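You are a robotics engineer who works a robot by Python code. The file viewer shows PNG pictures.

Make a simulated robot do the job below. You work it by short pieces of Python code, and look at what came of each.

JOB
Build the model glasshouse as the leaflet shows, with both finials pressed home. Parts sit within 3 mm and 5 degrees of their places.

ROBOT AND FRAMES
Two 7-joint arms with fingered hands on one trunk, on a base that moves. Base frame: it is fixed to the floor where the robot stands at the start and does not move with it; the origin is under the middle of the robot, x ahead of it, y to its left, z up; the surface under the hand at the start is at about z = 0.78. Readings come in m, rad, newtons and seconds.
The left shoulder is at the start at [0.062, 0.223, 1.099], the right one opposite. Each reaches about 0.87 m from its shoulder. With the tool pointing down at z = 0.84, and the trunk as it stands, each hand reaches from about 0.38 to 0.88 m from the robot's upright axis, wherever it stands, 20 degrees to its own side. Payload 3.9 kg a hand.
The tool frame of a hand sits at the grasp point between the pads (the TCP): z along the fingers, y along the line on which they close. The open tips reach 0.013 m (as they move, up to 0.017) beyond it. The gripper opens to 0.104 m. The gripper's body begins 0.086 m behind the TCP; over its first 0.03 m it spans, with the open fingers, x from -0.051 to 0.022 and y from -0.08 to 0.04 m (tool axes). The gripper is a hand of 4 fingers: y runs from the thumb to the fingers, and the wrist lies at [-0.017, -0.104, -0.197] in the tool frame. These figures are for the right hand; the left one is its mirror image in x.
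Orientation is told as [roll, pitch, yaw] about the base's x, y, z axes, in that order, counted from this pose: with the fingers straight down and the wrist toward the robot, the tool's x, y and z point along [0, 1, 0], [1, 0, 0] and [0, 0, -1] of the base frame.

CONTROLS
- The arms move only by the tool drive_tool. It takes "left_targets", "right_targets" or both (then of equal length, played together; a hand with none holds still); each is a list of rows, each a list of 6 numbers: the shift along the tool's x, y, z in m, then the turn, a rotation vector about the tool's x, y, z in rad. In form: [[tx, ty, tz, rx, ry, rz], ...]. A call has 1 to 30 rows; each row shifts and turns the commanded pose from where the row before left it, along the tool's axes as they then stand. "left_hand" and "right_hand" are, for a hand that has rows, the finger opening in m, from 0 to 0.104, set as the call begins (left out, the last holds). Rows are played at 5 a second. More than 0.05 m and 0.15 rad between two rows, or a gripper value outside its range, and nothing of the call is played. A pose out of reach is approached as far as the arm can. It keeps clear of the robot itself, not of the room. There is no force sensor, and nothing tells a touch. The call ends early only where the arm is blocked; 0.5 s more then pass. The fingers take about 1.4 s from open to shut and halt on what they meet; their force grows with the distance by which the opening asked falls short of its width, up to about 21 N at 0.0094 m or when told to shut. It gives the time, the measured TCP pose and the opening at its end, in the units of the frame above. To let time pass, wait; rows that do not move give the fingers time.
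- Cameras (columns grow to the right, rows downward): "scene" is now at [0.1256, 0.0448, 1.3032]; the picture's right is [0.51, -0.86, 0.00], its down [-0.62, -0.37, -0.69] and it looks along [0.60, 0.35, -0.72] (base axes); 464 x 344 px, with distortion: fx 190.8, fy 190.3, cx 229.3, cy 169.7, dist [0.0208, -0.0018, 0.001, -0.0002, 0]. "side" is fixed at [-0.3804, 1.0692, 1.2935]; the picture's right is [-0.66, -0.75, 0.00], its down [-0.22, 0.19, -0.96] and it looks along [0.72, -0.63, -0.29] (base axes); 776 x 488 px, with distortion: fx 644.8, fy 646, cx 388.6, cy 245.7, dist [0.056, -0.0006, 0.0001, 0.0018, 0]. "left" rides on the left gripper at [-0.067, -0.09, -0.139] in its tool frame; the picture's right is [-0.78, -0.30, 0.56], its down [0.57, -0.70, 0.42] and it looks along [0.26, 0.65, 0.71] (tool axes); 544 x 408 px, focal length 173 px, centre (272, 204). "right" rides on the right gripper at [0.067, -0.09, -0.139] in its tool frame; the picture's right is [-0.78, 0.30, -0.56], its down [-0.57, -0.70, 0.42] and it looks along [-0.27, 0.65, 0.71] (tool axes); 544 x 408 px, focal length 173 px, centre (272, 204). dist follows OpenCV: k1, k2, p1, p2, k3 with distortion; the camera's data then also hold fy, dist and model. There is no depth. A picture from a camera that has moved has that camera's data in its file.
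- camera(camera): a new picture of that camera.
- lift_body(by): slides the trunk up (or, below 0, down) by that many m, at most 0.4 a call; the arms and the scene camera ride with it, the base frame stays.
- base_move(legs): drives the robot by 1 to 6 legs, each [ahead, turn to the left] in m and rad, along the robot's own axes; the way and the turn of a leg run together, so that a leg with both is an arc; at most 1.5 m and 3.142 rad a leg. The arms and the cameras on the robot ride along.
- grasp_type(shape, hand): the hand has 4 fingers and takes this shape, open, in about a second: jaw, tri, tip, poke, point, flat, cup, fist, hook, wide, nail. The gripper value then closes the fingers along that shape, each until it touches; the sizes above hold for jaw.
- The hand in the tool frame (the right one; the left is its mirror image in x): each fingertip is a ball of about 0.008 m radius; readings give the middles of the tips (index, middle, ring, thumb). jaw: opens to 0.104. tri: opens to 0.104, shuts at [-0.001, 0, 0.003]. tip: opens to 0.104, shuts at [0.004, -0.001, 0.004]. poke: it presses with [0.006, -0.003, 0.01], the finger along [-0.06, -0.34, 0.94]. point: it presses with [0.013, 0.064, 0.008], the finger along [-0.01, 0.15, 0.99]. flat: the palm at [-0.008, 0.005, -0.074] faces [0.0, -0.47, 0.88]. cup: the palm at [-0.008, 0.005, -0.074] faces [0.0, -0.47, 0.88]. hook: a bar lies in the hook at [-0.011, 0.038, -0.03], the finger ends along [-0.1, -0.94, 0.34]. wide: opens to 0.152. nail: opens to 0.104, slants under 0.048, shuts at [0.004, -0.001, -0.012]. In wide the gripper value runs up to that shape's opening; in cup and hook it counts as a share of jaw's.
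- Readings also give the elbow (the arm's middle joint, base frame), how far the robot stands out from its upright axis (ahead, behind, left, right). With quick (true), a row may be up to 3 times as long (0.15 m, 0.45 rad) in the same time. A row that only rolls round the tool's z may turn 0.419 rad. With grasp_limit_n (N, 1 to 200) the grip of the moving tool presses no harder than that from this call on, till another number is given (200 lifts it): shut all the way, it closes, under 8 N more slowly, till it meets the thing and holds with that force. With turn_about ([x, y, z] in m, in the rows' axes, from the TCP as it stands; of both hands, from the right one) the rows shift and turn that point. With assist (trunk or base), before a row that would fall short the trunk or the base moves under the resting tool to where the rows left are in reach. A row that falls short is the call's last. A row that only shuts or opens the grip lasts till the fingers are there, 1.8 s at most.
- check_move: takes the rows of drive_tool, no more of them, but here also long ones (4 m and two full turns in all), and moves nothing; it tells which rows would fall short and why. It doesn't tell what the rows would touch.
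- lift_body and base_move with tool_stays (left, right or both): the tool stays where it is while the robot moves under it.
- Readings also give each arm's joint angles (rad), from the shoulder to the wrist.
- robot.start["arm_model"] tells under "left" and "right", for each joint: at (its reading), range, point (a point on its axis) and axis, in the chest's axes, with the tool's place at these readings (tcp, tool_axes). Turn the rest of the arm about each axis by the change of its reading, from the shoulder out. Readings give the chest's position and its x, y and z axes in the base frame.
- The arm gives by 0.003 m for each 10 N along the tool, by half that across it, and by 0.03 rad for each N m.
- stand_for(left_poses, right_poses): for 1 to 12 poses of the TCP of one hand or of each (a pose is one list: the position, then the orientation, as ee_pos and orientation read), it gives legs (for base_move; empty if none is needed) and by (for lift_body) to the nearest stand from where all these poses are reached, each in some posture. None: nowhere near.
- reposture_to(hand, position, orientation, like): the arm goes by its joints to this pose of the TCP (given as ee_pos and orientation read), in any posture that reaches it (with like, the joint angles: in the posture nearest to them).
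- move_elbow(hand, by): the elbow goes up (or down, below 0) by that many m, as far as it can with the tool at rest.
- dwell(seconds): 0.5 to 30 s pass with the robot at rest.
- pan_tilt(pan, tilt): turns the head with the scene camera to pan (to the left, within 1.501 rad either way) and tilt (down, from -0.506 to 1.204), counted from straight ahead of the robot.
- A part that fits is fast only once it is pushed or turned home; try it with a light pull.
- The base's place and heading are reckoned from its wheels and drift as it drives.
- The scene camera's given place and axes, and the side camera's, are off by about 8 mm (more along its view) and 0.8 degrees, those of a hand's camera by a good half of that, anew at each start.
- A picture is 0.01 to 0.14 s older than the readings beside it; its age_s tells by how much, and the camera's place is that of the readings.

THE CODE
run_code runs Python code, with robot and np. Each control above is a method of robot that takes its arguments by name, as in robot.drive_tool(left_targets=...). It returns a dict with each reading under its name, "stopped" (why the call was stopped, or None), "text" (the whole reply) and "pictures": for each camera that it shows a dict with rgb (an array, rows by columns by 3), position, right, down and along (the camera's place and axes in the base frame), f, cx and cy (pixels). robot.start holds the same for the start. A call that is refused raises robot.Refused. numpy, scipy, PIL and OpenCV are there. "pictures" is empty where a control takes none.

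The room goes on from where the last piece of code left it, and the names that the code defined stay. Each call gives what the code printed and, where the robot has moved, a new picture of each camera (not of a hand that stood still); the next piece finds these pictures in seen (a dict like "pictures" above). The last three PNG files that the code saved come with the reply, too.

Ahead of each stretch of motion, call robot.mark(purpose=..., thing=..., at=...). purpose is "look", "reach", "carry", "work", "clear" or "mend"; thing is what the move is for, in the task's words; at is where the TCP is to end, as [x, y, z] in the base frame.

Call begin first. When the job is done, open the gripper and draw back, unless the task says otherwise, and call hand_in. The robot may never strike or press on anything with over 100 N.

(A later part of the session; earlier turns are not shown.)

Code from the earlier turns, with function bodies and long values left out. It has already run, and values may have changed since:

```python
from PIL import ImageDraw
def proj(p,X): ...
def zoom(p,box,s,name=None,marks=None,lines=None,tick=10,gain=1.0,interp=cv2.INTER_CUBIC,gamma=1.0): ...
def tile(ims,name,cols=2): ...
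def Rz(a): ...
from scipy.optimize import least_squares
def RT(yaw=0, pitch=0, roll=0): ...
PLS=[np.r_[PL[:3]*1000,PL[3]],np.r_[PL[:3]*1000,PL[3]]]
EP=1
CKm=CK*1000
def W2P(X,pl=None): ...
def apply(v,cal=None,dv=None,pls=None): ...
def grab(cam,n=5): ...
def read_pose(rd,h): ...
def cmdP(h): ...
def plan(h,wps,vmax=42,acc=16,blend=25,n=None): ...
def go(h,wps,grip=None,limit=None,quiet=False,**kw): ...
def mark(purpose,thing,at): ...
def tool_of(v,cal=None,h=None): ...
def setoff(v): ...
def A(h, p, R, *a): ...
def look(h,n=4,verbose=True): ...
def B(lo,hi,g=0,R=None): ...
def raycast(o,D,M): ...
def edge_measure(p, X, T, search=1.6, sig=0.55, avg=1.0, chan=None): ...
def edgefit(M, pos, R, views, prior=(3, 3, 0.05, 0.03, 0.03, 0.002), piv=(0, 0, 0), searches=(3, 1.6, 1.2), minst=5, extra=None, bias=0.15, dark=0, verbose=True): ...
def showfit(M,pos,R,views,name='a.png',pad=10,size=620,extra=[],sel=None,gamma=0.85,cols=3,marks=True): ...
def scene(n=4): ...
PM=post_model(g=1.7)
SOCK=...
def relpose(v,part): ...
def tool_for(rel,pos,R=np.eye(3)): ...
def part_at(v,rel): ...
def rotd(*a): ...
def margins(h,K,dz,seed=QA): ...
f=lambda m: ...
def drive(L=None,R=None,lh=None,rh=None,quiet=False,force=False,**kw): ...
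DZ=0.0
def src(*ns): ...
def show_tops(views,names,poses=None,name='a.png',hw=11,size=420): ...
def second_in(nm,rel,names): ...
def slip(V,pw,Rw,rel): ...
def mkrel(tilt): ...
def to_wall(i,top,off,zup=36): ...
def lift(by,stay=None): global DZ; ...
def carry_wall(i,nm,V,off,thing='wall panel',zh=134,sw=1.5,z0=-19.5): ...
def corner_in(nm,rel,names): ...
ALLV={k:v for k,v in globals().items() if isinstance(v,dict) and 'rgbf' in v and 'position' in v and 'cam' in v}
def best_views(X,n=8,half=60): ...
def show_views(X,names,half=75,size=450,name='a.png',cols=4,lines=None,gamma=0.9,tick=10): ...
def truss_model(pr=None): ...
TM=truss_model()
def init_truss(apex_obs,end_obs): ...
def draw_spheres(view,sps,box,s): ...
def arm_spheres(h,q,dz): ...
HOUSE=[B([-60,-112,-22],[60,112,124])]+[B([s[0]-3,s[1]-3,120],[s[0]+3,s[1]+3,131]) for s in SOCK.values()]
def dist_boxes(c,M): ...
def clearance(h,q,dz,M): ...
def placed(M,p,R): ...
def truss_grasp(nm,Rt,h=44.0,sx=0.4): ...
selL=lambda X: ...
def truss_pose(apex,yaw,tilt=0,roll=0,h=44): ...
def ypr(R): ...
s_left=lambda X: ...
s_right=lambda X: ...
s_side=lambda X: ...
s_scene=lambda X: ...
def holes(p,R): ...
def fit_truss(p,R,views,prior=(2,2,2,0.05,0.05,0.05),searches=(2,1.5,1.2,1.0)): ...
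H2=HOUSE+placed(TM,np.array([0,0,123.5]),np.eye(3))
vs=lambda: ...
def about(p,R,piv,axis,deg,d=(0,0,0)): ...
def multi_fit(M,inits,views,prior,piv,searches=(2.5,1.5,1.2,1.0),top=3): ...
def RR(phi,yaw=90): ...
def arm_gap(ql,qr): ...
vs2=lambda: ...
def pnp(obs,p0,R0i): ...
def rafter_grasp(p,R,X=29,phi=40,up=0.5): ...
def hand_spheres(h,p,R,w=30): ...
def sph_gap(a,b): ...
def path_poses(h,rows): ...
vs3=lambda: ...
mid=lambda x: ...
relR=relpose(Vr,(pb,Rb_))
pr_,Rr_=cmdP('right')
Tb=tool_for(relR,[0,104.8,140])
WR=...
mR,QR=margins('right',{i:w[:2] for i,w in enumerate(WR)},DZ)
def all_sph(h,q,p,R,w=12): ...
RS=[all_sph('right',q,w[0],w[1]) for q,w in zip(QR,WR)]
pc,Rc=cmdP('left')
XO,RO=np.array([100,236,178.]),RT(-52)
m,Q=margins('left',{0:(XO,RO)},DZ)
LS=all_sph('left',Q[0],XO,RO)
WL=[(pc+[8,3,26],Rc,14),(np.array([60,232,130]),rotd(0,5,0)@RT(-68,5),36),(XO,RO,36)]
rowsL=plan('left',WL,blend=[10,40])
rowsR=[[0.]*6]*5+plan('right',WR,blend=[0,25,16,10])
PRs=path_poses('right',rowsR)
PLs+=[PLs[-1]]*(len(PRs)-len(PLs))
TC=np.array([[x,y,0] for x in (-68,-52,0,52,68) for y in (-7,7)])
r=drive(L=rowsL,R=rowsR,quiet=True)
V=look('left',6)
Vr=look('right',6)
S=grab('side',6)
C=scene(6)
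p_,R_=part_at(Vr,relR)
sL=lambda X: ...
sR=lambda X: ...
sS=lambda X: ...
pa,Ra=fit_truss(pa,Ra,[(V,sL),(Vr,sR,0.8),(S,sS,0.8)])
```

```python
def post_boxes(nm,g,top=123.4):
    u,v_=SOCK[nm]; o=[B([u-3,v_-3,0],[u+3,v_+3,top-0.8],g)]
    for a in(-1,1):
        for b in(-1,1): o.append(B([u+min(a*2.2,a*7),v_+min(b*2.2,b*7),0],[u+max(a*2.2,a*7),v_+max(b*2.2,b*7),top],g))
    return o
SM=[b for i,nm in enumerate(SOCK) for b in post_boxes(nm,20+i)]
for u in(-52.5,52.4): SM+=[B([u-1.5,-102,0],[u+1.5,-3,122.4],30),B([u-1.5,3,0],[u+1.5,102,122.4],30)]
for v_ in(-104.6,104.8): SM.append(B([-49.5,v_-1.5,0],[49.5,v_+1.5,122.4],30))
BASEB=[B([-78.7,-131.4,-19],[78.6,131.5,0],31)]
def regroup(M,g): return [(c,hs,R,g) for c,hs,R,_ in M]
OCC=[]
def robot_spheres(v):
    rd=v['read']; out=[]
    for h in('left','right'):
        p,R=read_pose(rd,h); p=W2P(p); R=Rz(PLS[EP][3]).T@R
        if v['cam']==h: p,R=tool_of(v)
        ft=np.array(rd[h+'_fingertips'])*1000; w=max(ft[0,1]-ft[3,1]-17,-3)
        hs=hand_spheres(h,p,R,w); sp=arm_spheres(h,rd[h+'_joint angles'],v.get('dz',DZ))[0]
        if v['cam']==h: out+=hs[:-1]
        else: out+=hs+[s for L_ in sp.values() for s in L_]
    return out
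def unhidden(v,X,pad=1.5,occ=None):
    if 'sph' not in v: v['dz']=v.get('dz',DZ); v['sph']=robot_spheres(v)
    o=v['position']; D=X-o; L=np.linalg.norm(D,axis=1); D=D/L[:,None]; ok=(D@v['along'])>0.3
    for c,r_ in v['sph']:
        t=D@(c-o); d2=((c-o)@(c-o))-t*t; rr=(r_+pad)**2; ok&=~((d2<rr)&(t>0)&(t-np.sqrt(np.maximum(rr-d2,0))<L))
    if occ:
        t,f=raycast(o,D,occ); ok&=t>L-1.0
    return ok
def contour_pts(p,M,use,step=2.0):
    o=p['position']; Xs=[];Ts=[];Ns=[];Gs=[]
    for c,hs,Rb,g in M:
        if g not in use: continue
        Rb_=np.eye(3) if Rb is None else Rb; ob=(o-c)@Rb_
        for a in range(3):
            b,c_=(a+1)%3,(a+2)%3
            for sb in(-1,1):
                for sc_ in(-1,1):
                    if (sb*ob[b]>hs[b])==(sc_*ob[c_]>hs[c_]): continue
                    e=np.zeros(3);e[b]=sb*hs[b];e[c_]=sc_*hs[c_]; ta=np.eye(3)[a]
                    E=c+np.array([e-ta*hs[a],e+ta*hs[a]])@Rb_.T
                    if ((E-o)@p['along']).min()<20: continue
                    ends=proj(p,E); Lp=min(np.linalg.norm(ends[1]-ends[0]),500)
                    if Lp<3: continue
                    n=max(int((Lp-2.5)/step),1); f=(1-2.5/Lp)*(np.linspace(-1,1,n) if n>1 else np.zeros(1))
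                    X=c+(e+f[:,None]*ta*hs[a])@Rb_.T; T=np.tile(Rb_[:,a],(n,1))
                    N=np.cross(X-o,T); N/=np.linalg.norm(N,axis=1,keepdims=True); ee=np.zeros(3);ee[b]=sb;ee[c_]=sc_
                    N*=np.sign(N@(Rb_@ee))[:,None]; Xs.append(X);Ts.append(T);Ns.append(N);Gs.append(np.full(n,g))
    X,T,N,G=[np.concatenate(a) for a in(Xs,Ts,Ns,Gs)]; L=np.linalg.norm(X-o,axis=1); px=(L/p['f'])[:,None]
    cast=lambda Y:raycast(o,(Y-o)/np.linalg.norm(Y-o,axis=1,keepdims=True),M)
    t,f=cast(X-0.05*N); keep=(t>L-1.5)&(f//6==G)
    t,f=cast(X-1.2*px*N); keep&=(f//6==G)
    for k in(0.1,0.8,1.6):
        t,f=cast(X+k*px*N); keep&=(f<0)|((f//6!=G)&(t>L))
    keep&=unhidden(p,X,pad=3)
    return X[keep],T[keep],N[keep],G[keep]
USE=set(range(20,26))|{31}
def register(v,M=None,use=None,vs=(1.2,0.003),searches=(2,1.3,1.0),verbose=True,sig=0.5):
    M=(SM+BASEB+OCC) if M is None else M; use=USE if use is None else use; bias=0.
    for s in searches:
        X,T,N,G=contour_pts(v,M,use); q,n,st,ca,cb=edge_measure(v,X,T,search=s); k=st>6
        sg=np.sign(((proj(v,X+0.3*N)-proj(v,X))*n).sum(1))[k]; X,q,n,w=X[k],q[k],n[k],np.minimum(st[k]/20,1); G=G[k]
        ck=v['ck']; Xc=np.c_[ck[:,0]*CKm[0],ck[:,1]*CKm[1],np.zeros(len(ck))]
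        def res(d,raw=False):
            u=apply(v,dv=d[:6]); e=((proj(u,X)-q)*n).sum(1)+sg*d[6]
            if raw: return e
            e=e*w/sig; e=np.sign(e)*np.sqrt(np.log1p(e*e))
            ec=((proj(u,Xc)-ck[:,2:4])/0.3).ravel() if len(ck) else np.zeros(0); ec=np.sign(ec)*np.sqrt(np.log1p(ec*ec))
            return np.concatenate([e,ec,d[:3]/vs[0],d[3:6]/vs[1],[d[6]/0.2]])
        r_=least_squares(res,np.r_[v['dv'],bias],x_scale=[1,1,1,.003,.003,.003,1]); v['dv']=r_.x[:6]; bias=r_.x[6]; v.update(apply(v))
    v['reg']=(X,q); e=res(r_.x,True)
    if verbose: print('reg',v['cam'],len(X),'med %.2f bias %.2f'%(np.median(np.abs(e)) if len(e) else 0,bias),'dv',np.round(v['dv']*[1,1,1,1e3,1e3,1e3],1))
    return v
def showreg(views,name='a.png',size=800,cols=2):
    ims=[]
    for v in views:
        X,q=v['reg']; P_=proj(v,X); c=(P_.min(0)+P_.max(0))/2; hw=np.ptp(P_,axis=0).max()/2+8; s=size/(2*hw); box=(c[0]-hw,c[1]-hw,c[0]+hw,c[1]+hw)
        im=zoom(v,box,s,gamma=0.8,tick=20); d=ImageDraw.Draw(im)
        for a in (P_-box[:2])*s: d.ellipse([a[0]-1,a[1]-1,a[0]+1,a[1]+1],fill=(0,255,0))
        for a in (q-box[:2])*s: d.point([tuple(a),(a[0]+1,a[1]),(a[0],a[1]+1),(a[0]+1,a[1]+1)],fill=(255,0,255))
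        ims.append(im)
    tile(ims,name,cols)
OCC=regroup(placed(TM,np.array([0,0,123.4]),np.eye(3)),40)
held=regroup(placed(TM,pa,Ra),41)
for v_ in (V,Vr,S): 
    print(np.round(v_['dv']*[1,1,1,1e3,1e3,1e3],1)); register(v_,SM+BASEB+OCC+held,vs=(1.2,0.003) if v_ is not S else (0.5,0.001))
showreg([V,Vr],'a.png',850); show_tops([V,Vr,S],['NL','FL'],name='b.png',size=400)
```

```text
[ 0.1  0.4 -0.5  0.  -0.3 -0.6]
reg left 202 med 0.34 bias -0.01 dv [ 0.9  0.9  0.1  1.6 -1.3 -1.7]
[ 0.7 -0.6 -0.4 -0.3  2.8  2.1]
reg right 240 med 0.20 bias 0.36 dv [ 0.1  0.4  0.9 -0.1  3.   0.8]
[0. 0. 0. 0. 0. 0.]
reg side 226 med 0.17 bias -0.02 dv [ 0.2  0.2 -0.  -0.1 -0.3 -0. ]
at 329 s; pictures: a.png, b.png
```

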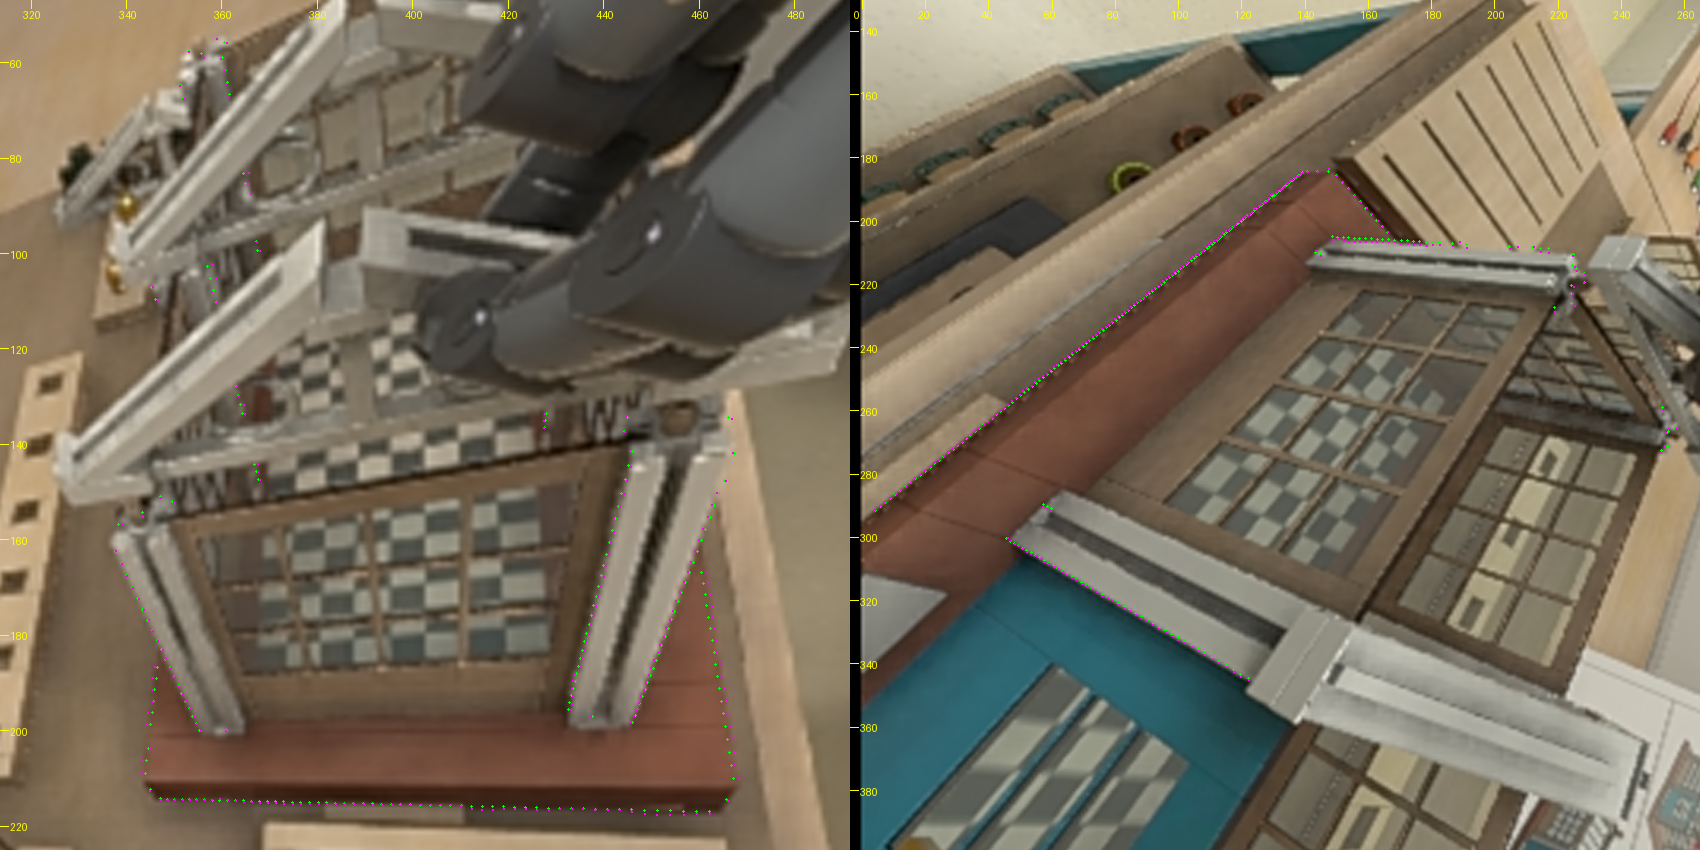

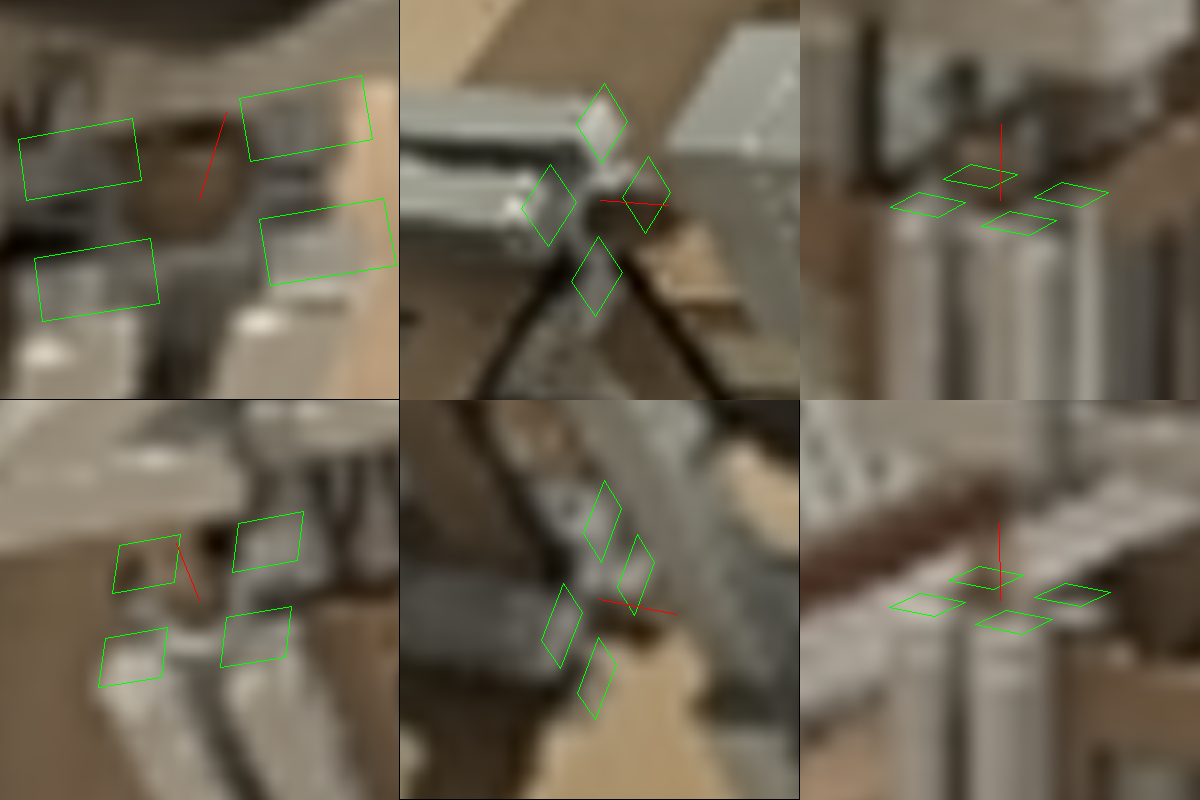

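```python
def vis(v,p,R,extra=None,occ=None,pad=2.0):
    def f(X):
        k=unhidden(v,X@R.T+p,pad,SM+OCC if occ is None else occ)
        return k if extra is None else k&extra(X)
    return f
def meas_truss(p,R,n=6,cams=('left','right','side'),searches=(1.5,1.2,1.0),w={'left':1,'right':0.8,'side':0.8,'scene':0.5},ex={}):
    vs_={}
    for c in cams:
        v=look(c,n,verbose=False) if c in('left','right') else (grab('side',n) if c=='side' else scene(n))
        register(v,SM+BASEB+OCC+regroup(placed(TM,p,R),41),vs={'side':(0.5,0.001),'scene':(2,0.004)}.get(c,(1.2,0.003)),verbose=False); vs_[c]=v
    return vs_
def fit_all(vs_,p,R,searches=(1.5,1.2,1.0),w={'left':1,'right':0.8,'side':0.8,'scene':0.5},ex={}):
    return fit_truss(p,R,[(v,vis(v,p,R,ex.get(c)),w[c]) for c,v in vs_.items()],searches=searches)
VS_={'left':V,'right':Vr,'side':S}
pa,Ra=fit_all(VS_,pa,Ra); fit_all({'left':V,'side':S},pa,Ra); fit_all({'right':Vr,'side':S},pa,Ra); pa,Ra=fit_all(VS_,pa,Ra)
setoff(Vr); relR=relpose(Vr,(pa,Ra))
showfit(TM,pa,Ra,[V,Vr,S],'a.png',size=600)
```

```text
fit [  0.14 103.06 138.89] rot deg [-0.9   1.51 -2.19] sd [0.06 0.11 0.05] [0.17 0.06 0.08] [('left', 222, 0.21, -0.18), ('right', 100, 0.42, -0.12), ('side', 114, 0.35, 0.05)]
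  ypr [-2.18 -0.93  1.49] holes [[-52.25, 105.07, 140.26], [52.53, 101.05, 137.52]]
fit [  0.02 103.02 138.86] rot deg [-0.87  1.72 -2.57] sd [0.07 0.2  0.13] [0.19 0.13 0.16] [('left', 219, 0.2, -0.17), ('side', 110, 0.34, 0.08)]
  ypr [-2.56 -0.91  1.7 ] holes [[-52.35, 105.39, 140.42], [52.39, 100.66, 137.31]]
fit [  0.87 103.47 138.91] rot deg [-0.05  1.19 -1.98] sd [0.12 0.25 0.07] [0.41 0.1  0.11] [('right', 102, 0.35, 0.03), ('side', 121, 0.34, -0.02)]
  ypr [-1.98 -0.08  1.19] holes [[-51.54, 105.29, 140.0], [53.27, 101.65, 137.82]]
fit [  0.2  103.04 138.83] rot deg [-0.56  1.58 -2.23] sd [0.06 0.12 0.05] [0.18 0.07 0.08] [('left', 217, 0.21, -0.2), ('right', 104, 0.4, -0.07), ('side', 115, 0.36, 0.07)]
  ypr [-2.22 -0.59  1.57] holes [[-52.19, 105.08, 140.27], [52.59, 100.99, 137.39]]
right tool [-26.81 105.55 173.28] off [ 2.64  0.48 -0.21] [ 4.7 -2.3 -3. ]
at 329 s; pictures: a.png
```

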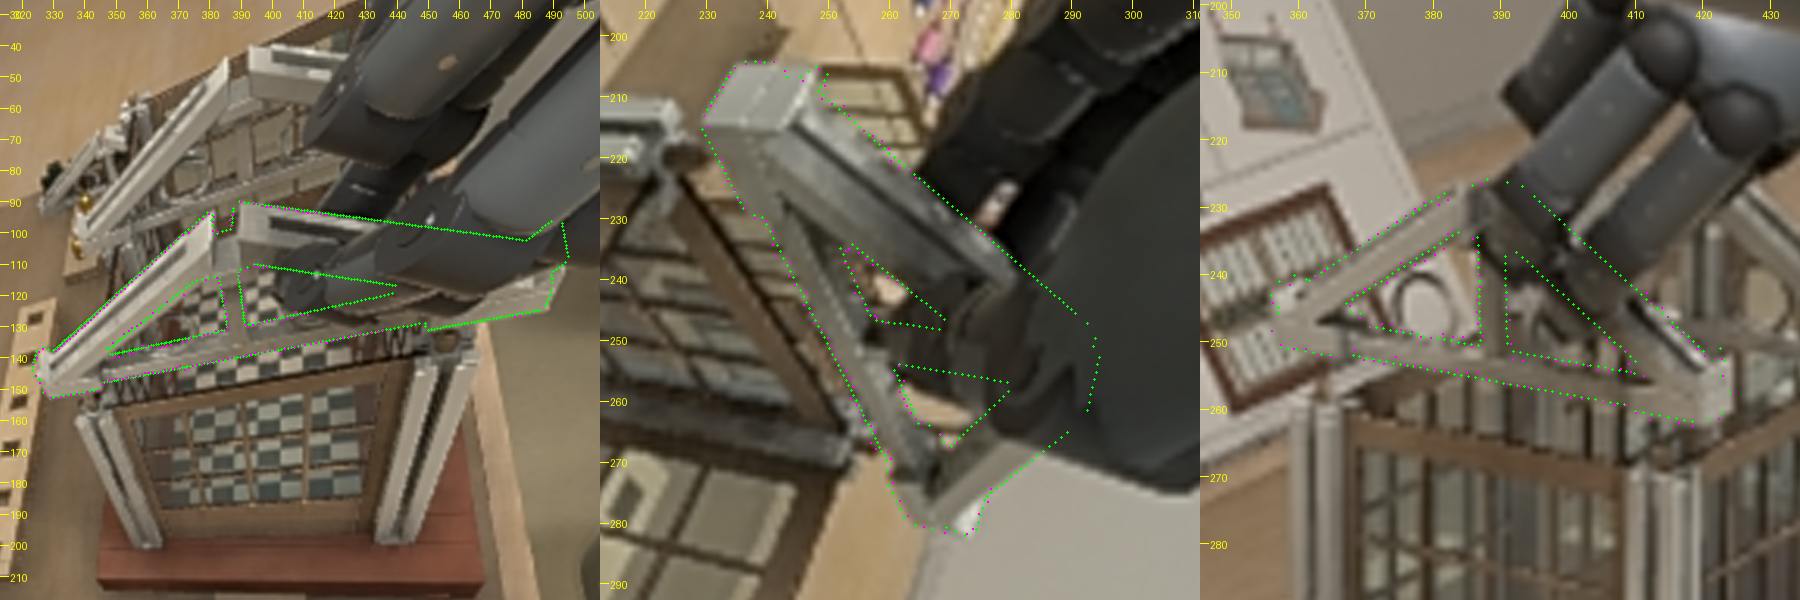

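```python
Tb=tool_for(relR,[0.3,104.8,133.8])
r=go('right',[A('right',*Tb)],vmax=5,acc=4,quiet=True)
VS_=meas_truss(np.array([0.3,104.8,133.8]),np.eye(3)); Vr=VS_['right']; setoff(Vr); print(r['right_fingertips'])
p_,R_=part_at(Vr,relR); print(np.round(p_,2),ypr(R_))
pa,Ra=fit_all(VS_,p_,R_); fit_all({k:VS_[k] for k in('left','side')},pa,Ra); fit_all({k:VS_[k] for k in('right','side')},pa,Ra); pa,Ra=fit_all(VS_,pa,Ra)
showfit(TM,pa,Ra,list(VS_.values()),'a.png',size=600)
```

```text
left tool [100.6  236.31 174.98] off [ 0.6   0.31 -3.02] [-1.4  1.4  1.2]
right tool [-28.81 105.58 169.17] off [1.54 0.16 1.46] [-1.  2.  1.]
right tool [-26.3  105.23 167.77] off [ 4.05 -0.2   0.06] [ 0.3  2.2 -4.4]
[[0.0084, 0.0111, 0.0045], [-0.0105, 0.0109, 0.0036], [-0.0303, -0.0038, -0.0647], [0.0001, -0.0132, 0.002]]
[  1.56 103.93 133.95] [-0.08 -0.25  0.26]
fit [  1.82 104.12 134.16] rot deg [-0.14 -0.08  0.16] sd [0.07 0.1  0.05] [0.15 0.07 0.07] [('left', 207, 0.25, -0.39), ('right', 106, 0.29, -0.16), ('side', 127, 0.42, -0.28)]
  ypr [ 0.15 -0.14 -0.08] holes [[-50.63, 103.98, 134.08], [54.27, 104.26, 134.23]]
fit [  0.99 105.14 135.29] rot deg [-0.54  0.87 -0.94] sd [0.1  0.17 0.12] [0.16 0.15 0.17] [('left', 204, 0.2, -0.42), ('side', 124, 0.32, -0.23)]
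  ypr [-0.94 -0.55  0.86] holes [[-51.44, 106.01, 136.08], [53.43, 104.28, 134.5]]
fit [  1.69 104.02 134.57] rot deg [ 0.8  -0.03  0.41] sd [0.13 0.24 0.07] [0.39 0.09 0.11] [('right', 97, 0.29, -0.05), ('side', 126, 0.34, -0.14)]
  ypr [ 0.41  0.8  -0.03] holes [[-50.76, 103.65, 134.54], [54.14, 104.39, 134.61]]
fit [  1.99 104.16 134.17] rot deg [-0.23 -0.15  0.15] sd [0.07 0.1  0.04] [0.15 0.07 0.07] [('left', 211, 0.27, -0.43), ('right', 102, 0.3, -0.13), ('side', 126, 0.41, -0.26)]
  ypr [ 0.15 -0.23 -0.15] holes [[-50.46, 104.02, 134.03], [54.43, 104.3, 134.3]]
at 331 s; pictures: scene, right, side, a.png
```

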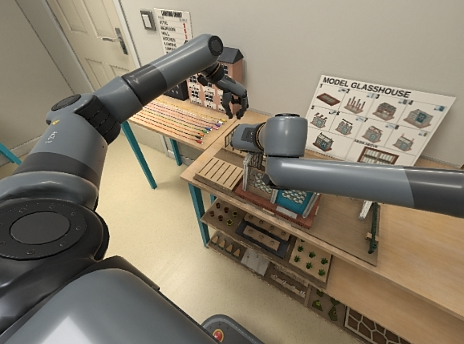

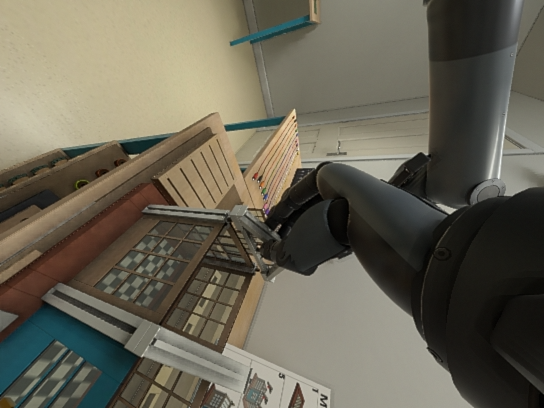

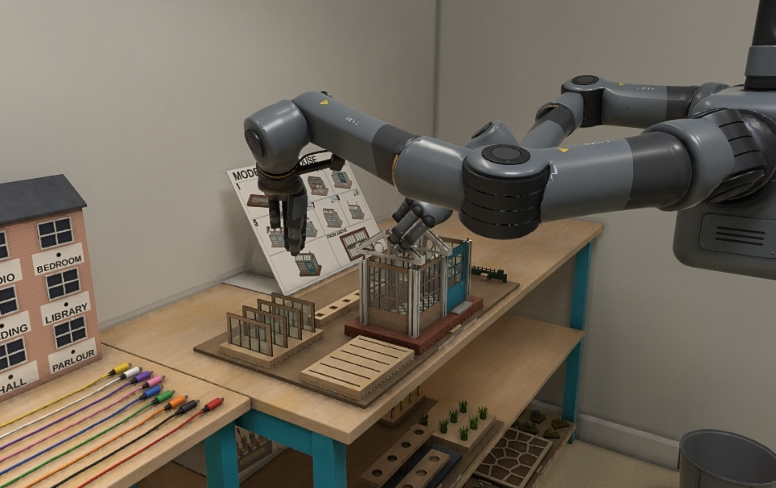

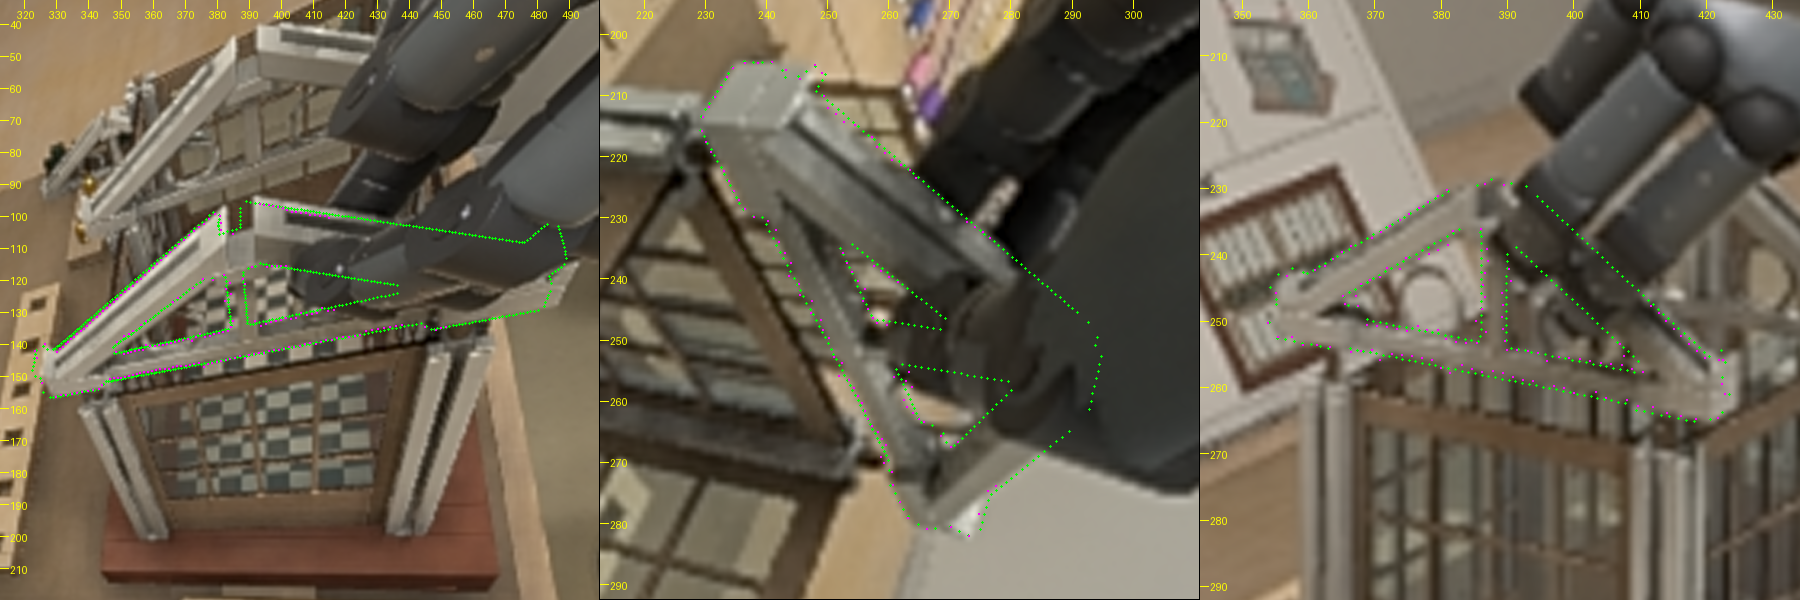

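```python
V=VS_['left'];S=VS_['side']; print(np.round(Vr['dv']*[1,1,1,1e3,1e3,1e3],1),np.round(V['dv']*[1,1,1,1e3,1e3,1e3],1),len(Vr['ck']))
inits=[(np.array([u_,104.8,134.3]),rotd(0,0,y_)) for u_ in (-1.5,-0.5,0.5) for y_ in (-0.7,0.7)]
out=multi_fit(TM,inits,[(V,vis(V,pa,Ra)),(S,vis(S,pa,Ra),0.8)],(2,2,2,0.03,0.03,0.03),(0,0,30),searches=(2,1.5,1.2,1.0),top=6)
for sc,p_,R_ in out: print(round(sc,1),np.round(p_,2),ypr(R_),np.round(holes(p_,R_),1).tolist())
p_,R_=out[0][1:]; showfit(TM,p_,R_,[V,S],'a.png',size=850)
```

```text
[-0.2  1.1  2.9 -4.   0.7  2.8] [ 1.   1.2  0.2  2.4 -1.6 -1.7] 28
162.3 [ -0.05 105.2  135.3 ] [-0.18  1.58  0.15] [[-52.5, 105.4, 135.4], [52.4, 105.0, 135.2]]
162.3 [ -0.08 105.22 135.33] [-0.26  1.53  0.22] [[-52.5, 105.4, 135.5], [52.4, 105.0, 135.1]]
162.2 [ -0.08 105.22 135.33] [-0.26  1.53  0.23] [[-52.5, 105.4, 135.5], [52.4, 105.0, 135.1]]
162.0 [ -0.05 105.2  135.31] [-0.19  1.59  0.15] [[-52.5, 105.4, 135.4], [52.4, 105.0, 135.2]]
161.3 [ -0.05 105.21 135.3 ] [-0.18  1.64  0.13] [[-52.5, 105.4, 135.4], [52.4, 105.0, 135.2]]
159.8 [ -0.04 105.23 135.32] [-0.27  1.66  0.23] [[-52.5, 105.5, 135.5], [52.4, 105.0, 135.1]]
at 331 s; pictures: a.png
```

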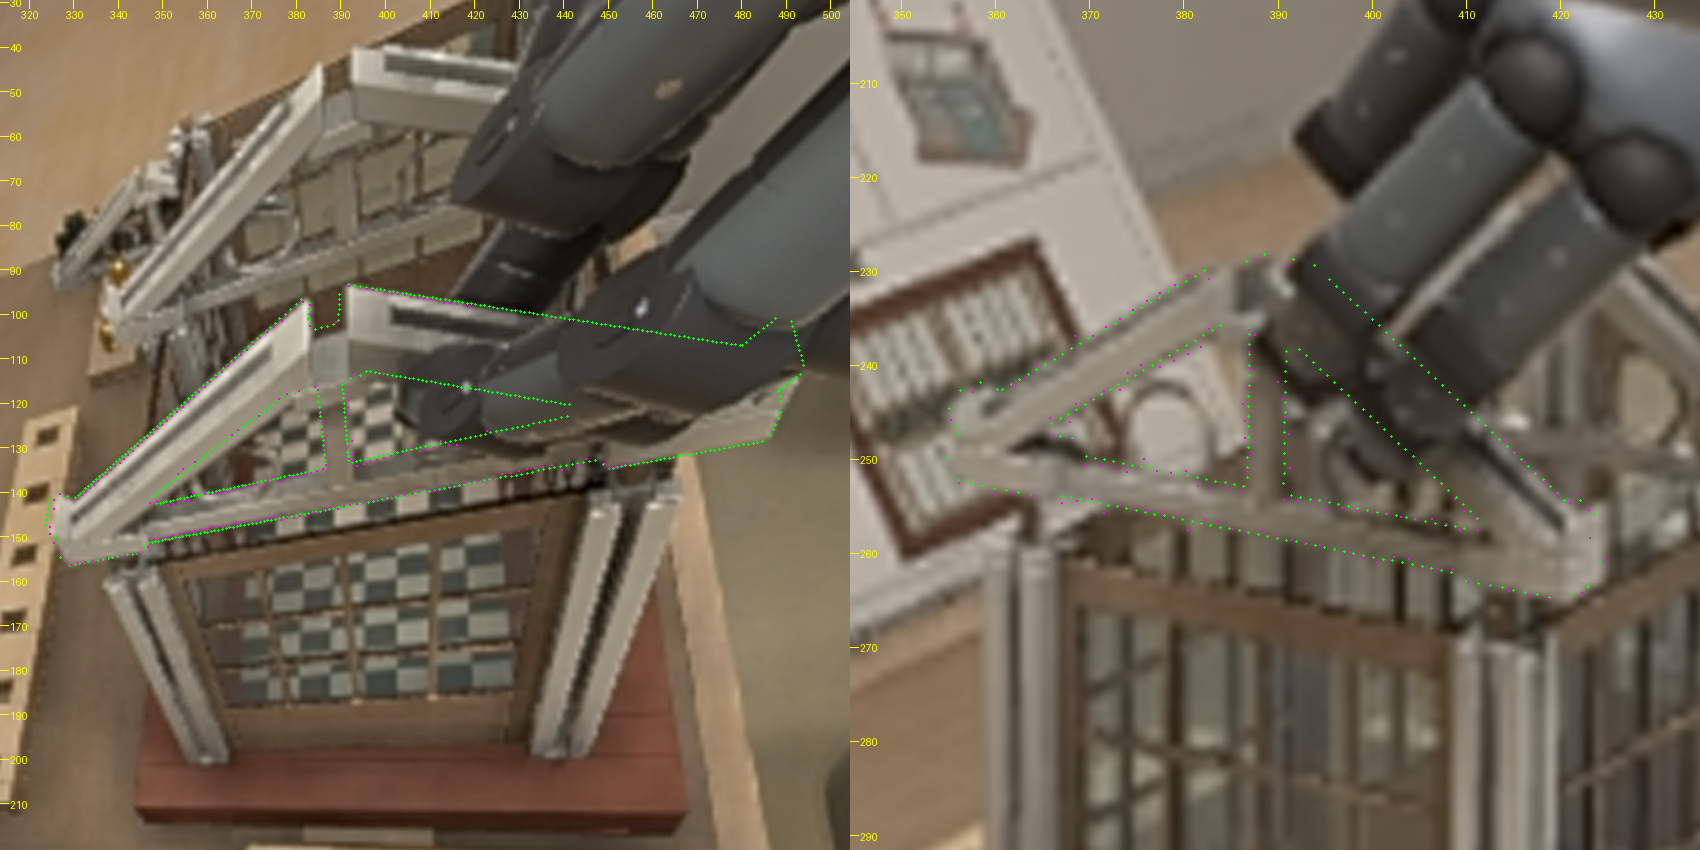

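```python
pa,Ra=p_,R_
pc,Rc=cmdP('right')
r=go('right',[(pc+[0.3,-0.35,-2.5],Rc,2.5),(pc+[0.3,-0.35,-6.3],Rc,1.6)],acc=3,blend=0,quiet=True); print(r['right_fingertips'])
def meas2(p,R,cams=('left','side'),n=6,spread=((0,0,0),(0.9,0,0),(-0.9,0,0),(0,0,1.2),(0,0.9,0),(0,-0.9,0))):
    vs_=meas_truss(p,R,n,cams); w={'left':1,'right':1,'side':0.8,'scene':0.5}
    views=[(v,vis(v,p,R),w[c]) for c,v in vs_.items()]
    out=multi_fit(TM,[(p+d,R) for d in np.array(spread,float)],views,(2,2,2,0.03,0.03,0.03),(0,0,30),searches=(2,1.5,1.2,1.0),top=2)
    for sc,p1,R1 in out: print(round(sc,1),np.round(p1,2),ypr(R1),np.round(holes(p1,R1),1).tolist())
    p1,R1=edgefit(TM,*out[0][1:],views,prior=(2,2,2,0.03,0.03,0.03),piv=(0,0,30),searches=(1.0,),verbose=False)
    return vs_,p1,R1
VS_,pa,Ra=meas2(pa+[0.3,-0.35,-6.3],Ra)
showfit(TM,pa,Ra,list(VS_.values()),'a.png',size=850)
```

```text
[[0.0084, 0.0111, 0.0045], [-0.0105, 0.0109, 0.0036], [-0.0303, -0.0038, -0.0647], [0.0001, -0.0132, 0.002]]
left tool [100.2  236.4  174.73] off [ 0.2   0.4  -3.27] [-2.1  0.9  2.6]
142.2 [  0.17 103.8  127.44] [ 0.42  1.01 -0.39] [[-52.3, 103.4, 127.1], [52.6, 104.2, 127.8]]
136.2 [  0.24 103.83 127.43] [ 0.35  1.24 -0.31] [[-52.2, 103.5, 127.1], [52.7, 104.1, 127.7]]
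at 332 s; pictures: scene, right, side, a.png
```

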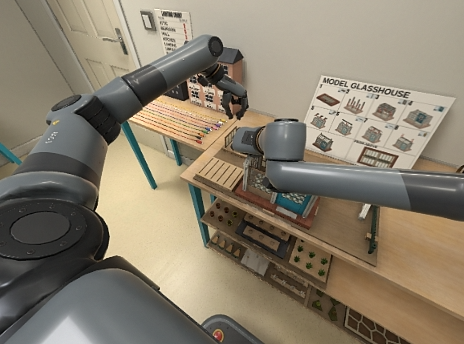

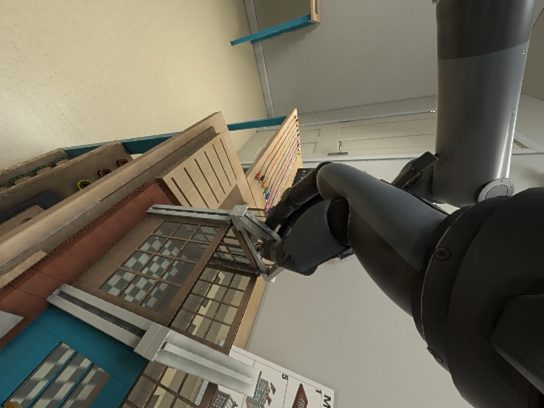

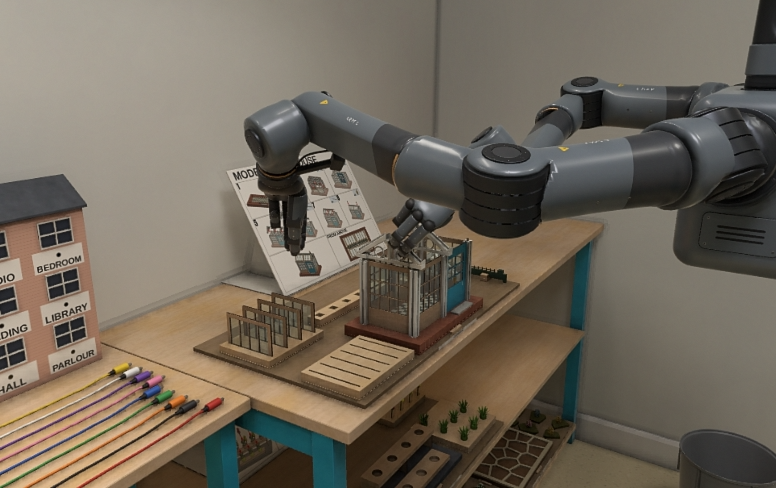

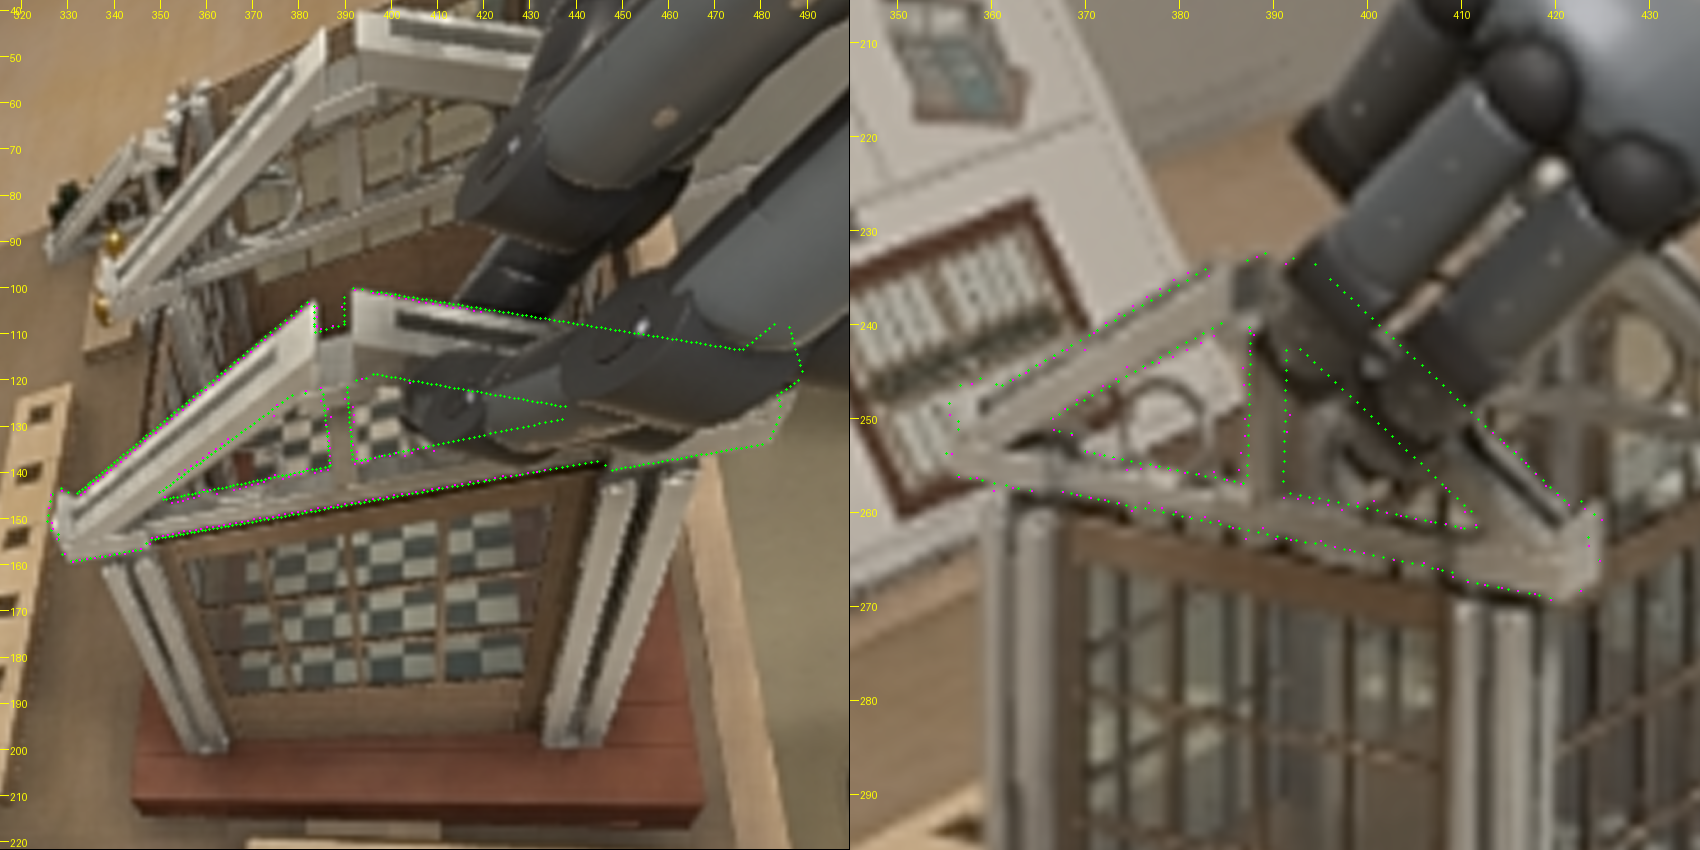

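```python
pc,Rc=cmdP('right')
r=go('right',[(pc+[0,0.6,-4.6],Rc,2)],acc=3,quiet=True); print(r['right_fingertips'])
VS_,pa,Ra=meas2(pa+[0,0.6,-4.2],Ra)
showfit(TM,pa,Ra,list(VS_.values()),'a.png',size=850)
print(best_views(np.array([70,-300,0.]),10))
show_views(np.array([70,-295,0.]),['VR9','VT0','VT1','VR2','VR3','VR5','SC9','SD9'],half=150,size=450,name='b.png')
```

```text
[[0.0084, 0.0111, 0.0045], [-0.0105, 0.0109, 0.0036], [-0.0303, -0.0038, -0.0647], [0.0001, -0.0132, 0.002]]
left tool [100.33 236.38 174.75] off [ 0.33  0.38 -3.25] [-2.1  0.7  2.1]
155.2 [ -0.64 104.6  123.06] [ 0.35 -1.42  0.29] [[-53.1, 104.3, 123.3], [51.8, 104.9, 122.8]]
155.0 [ -0.64 104.6  123.06] [ 0.37 -1.41  0.28] [[-53.1, 104.3, 123.3], [51.8, 104.9, 122.8]]
[(np.float64(0.7066387112226948), 'VR3', array([ 59., -43., 240.]), 37), (np.float64(0.7042804211827229), 'VG2', array([ 61., -38., 241.]), 39), (np.float64(0.7029745877072796), 'VG', array([ 63., -39., 240.]), 37), (np.float64(0.7014511191551899), 'v', array([ 63., -38., 241.]), 37), (np.float64(0.698021617470643), 'VG3', array([ 61., -38., 244.]), 39), (np.float64(0.6735761609250596), 'VR4', array([ 63., -39., 256.]), 41), (np.float64(0.6560258213437878), 'VR5', array([ 64., -44., 268.]), 44), (np.float64(0.6114532713263872), 'O', array([  -3., -304.,  343.]), 119), (np.float64(0.6114464831420519), 'VR11', array([  -3., -304.,  343.]), 79), (np.float64(0.6111260386391809), 'VS', array([  -4., -305.,  343.]), 119)]
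at 333 s; pictures: scene, right, side, a.png, b.png
```

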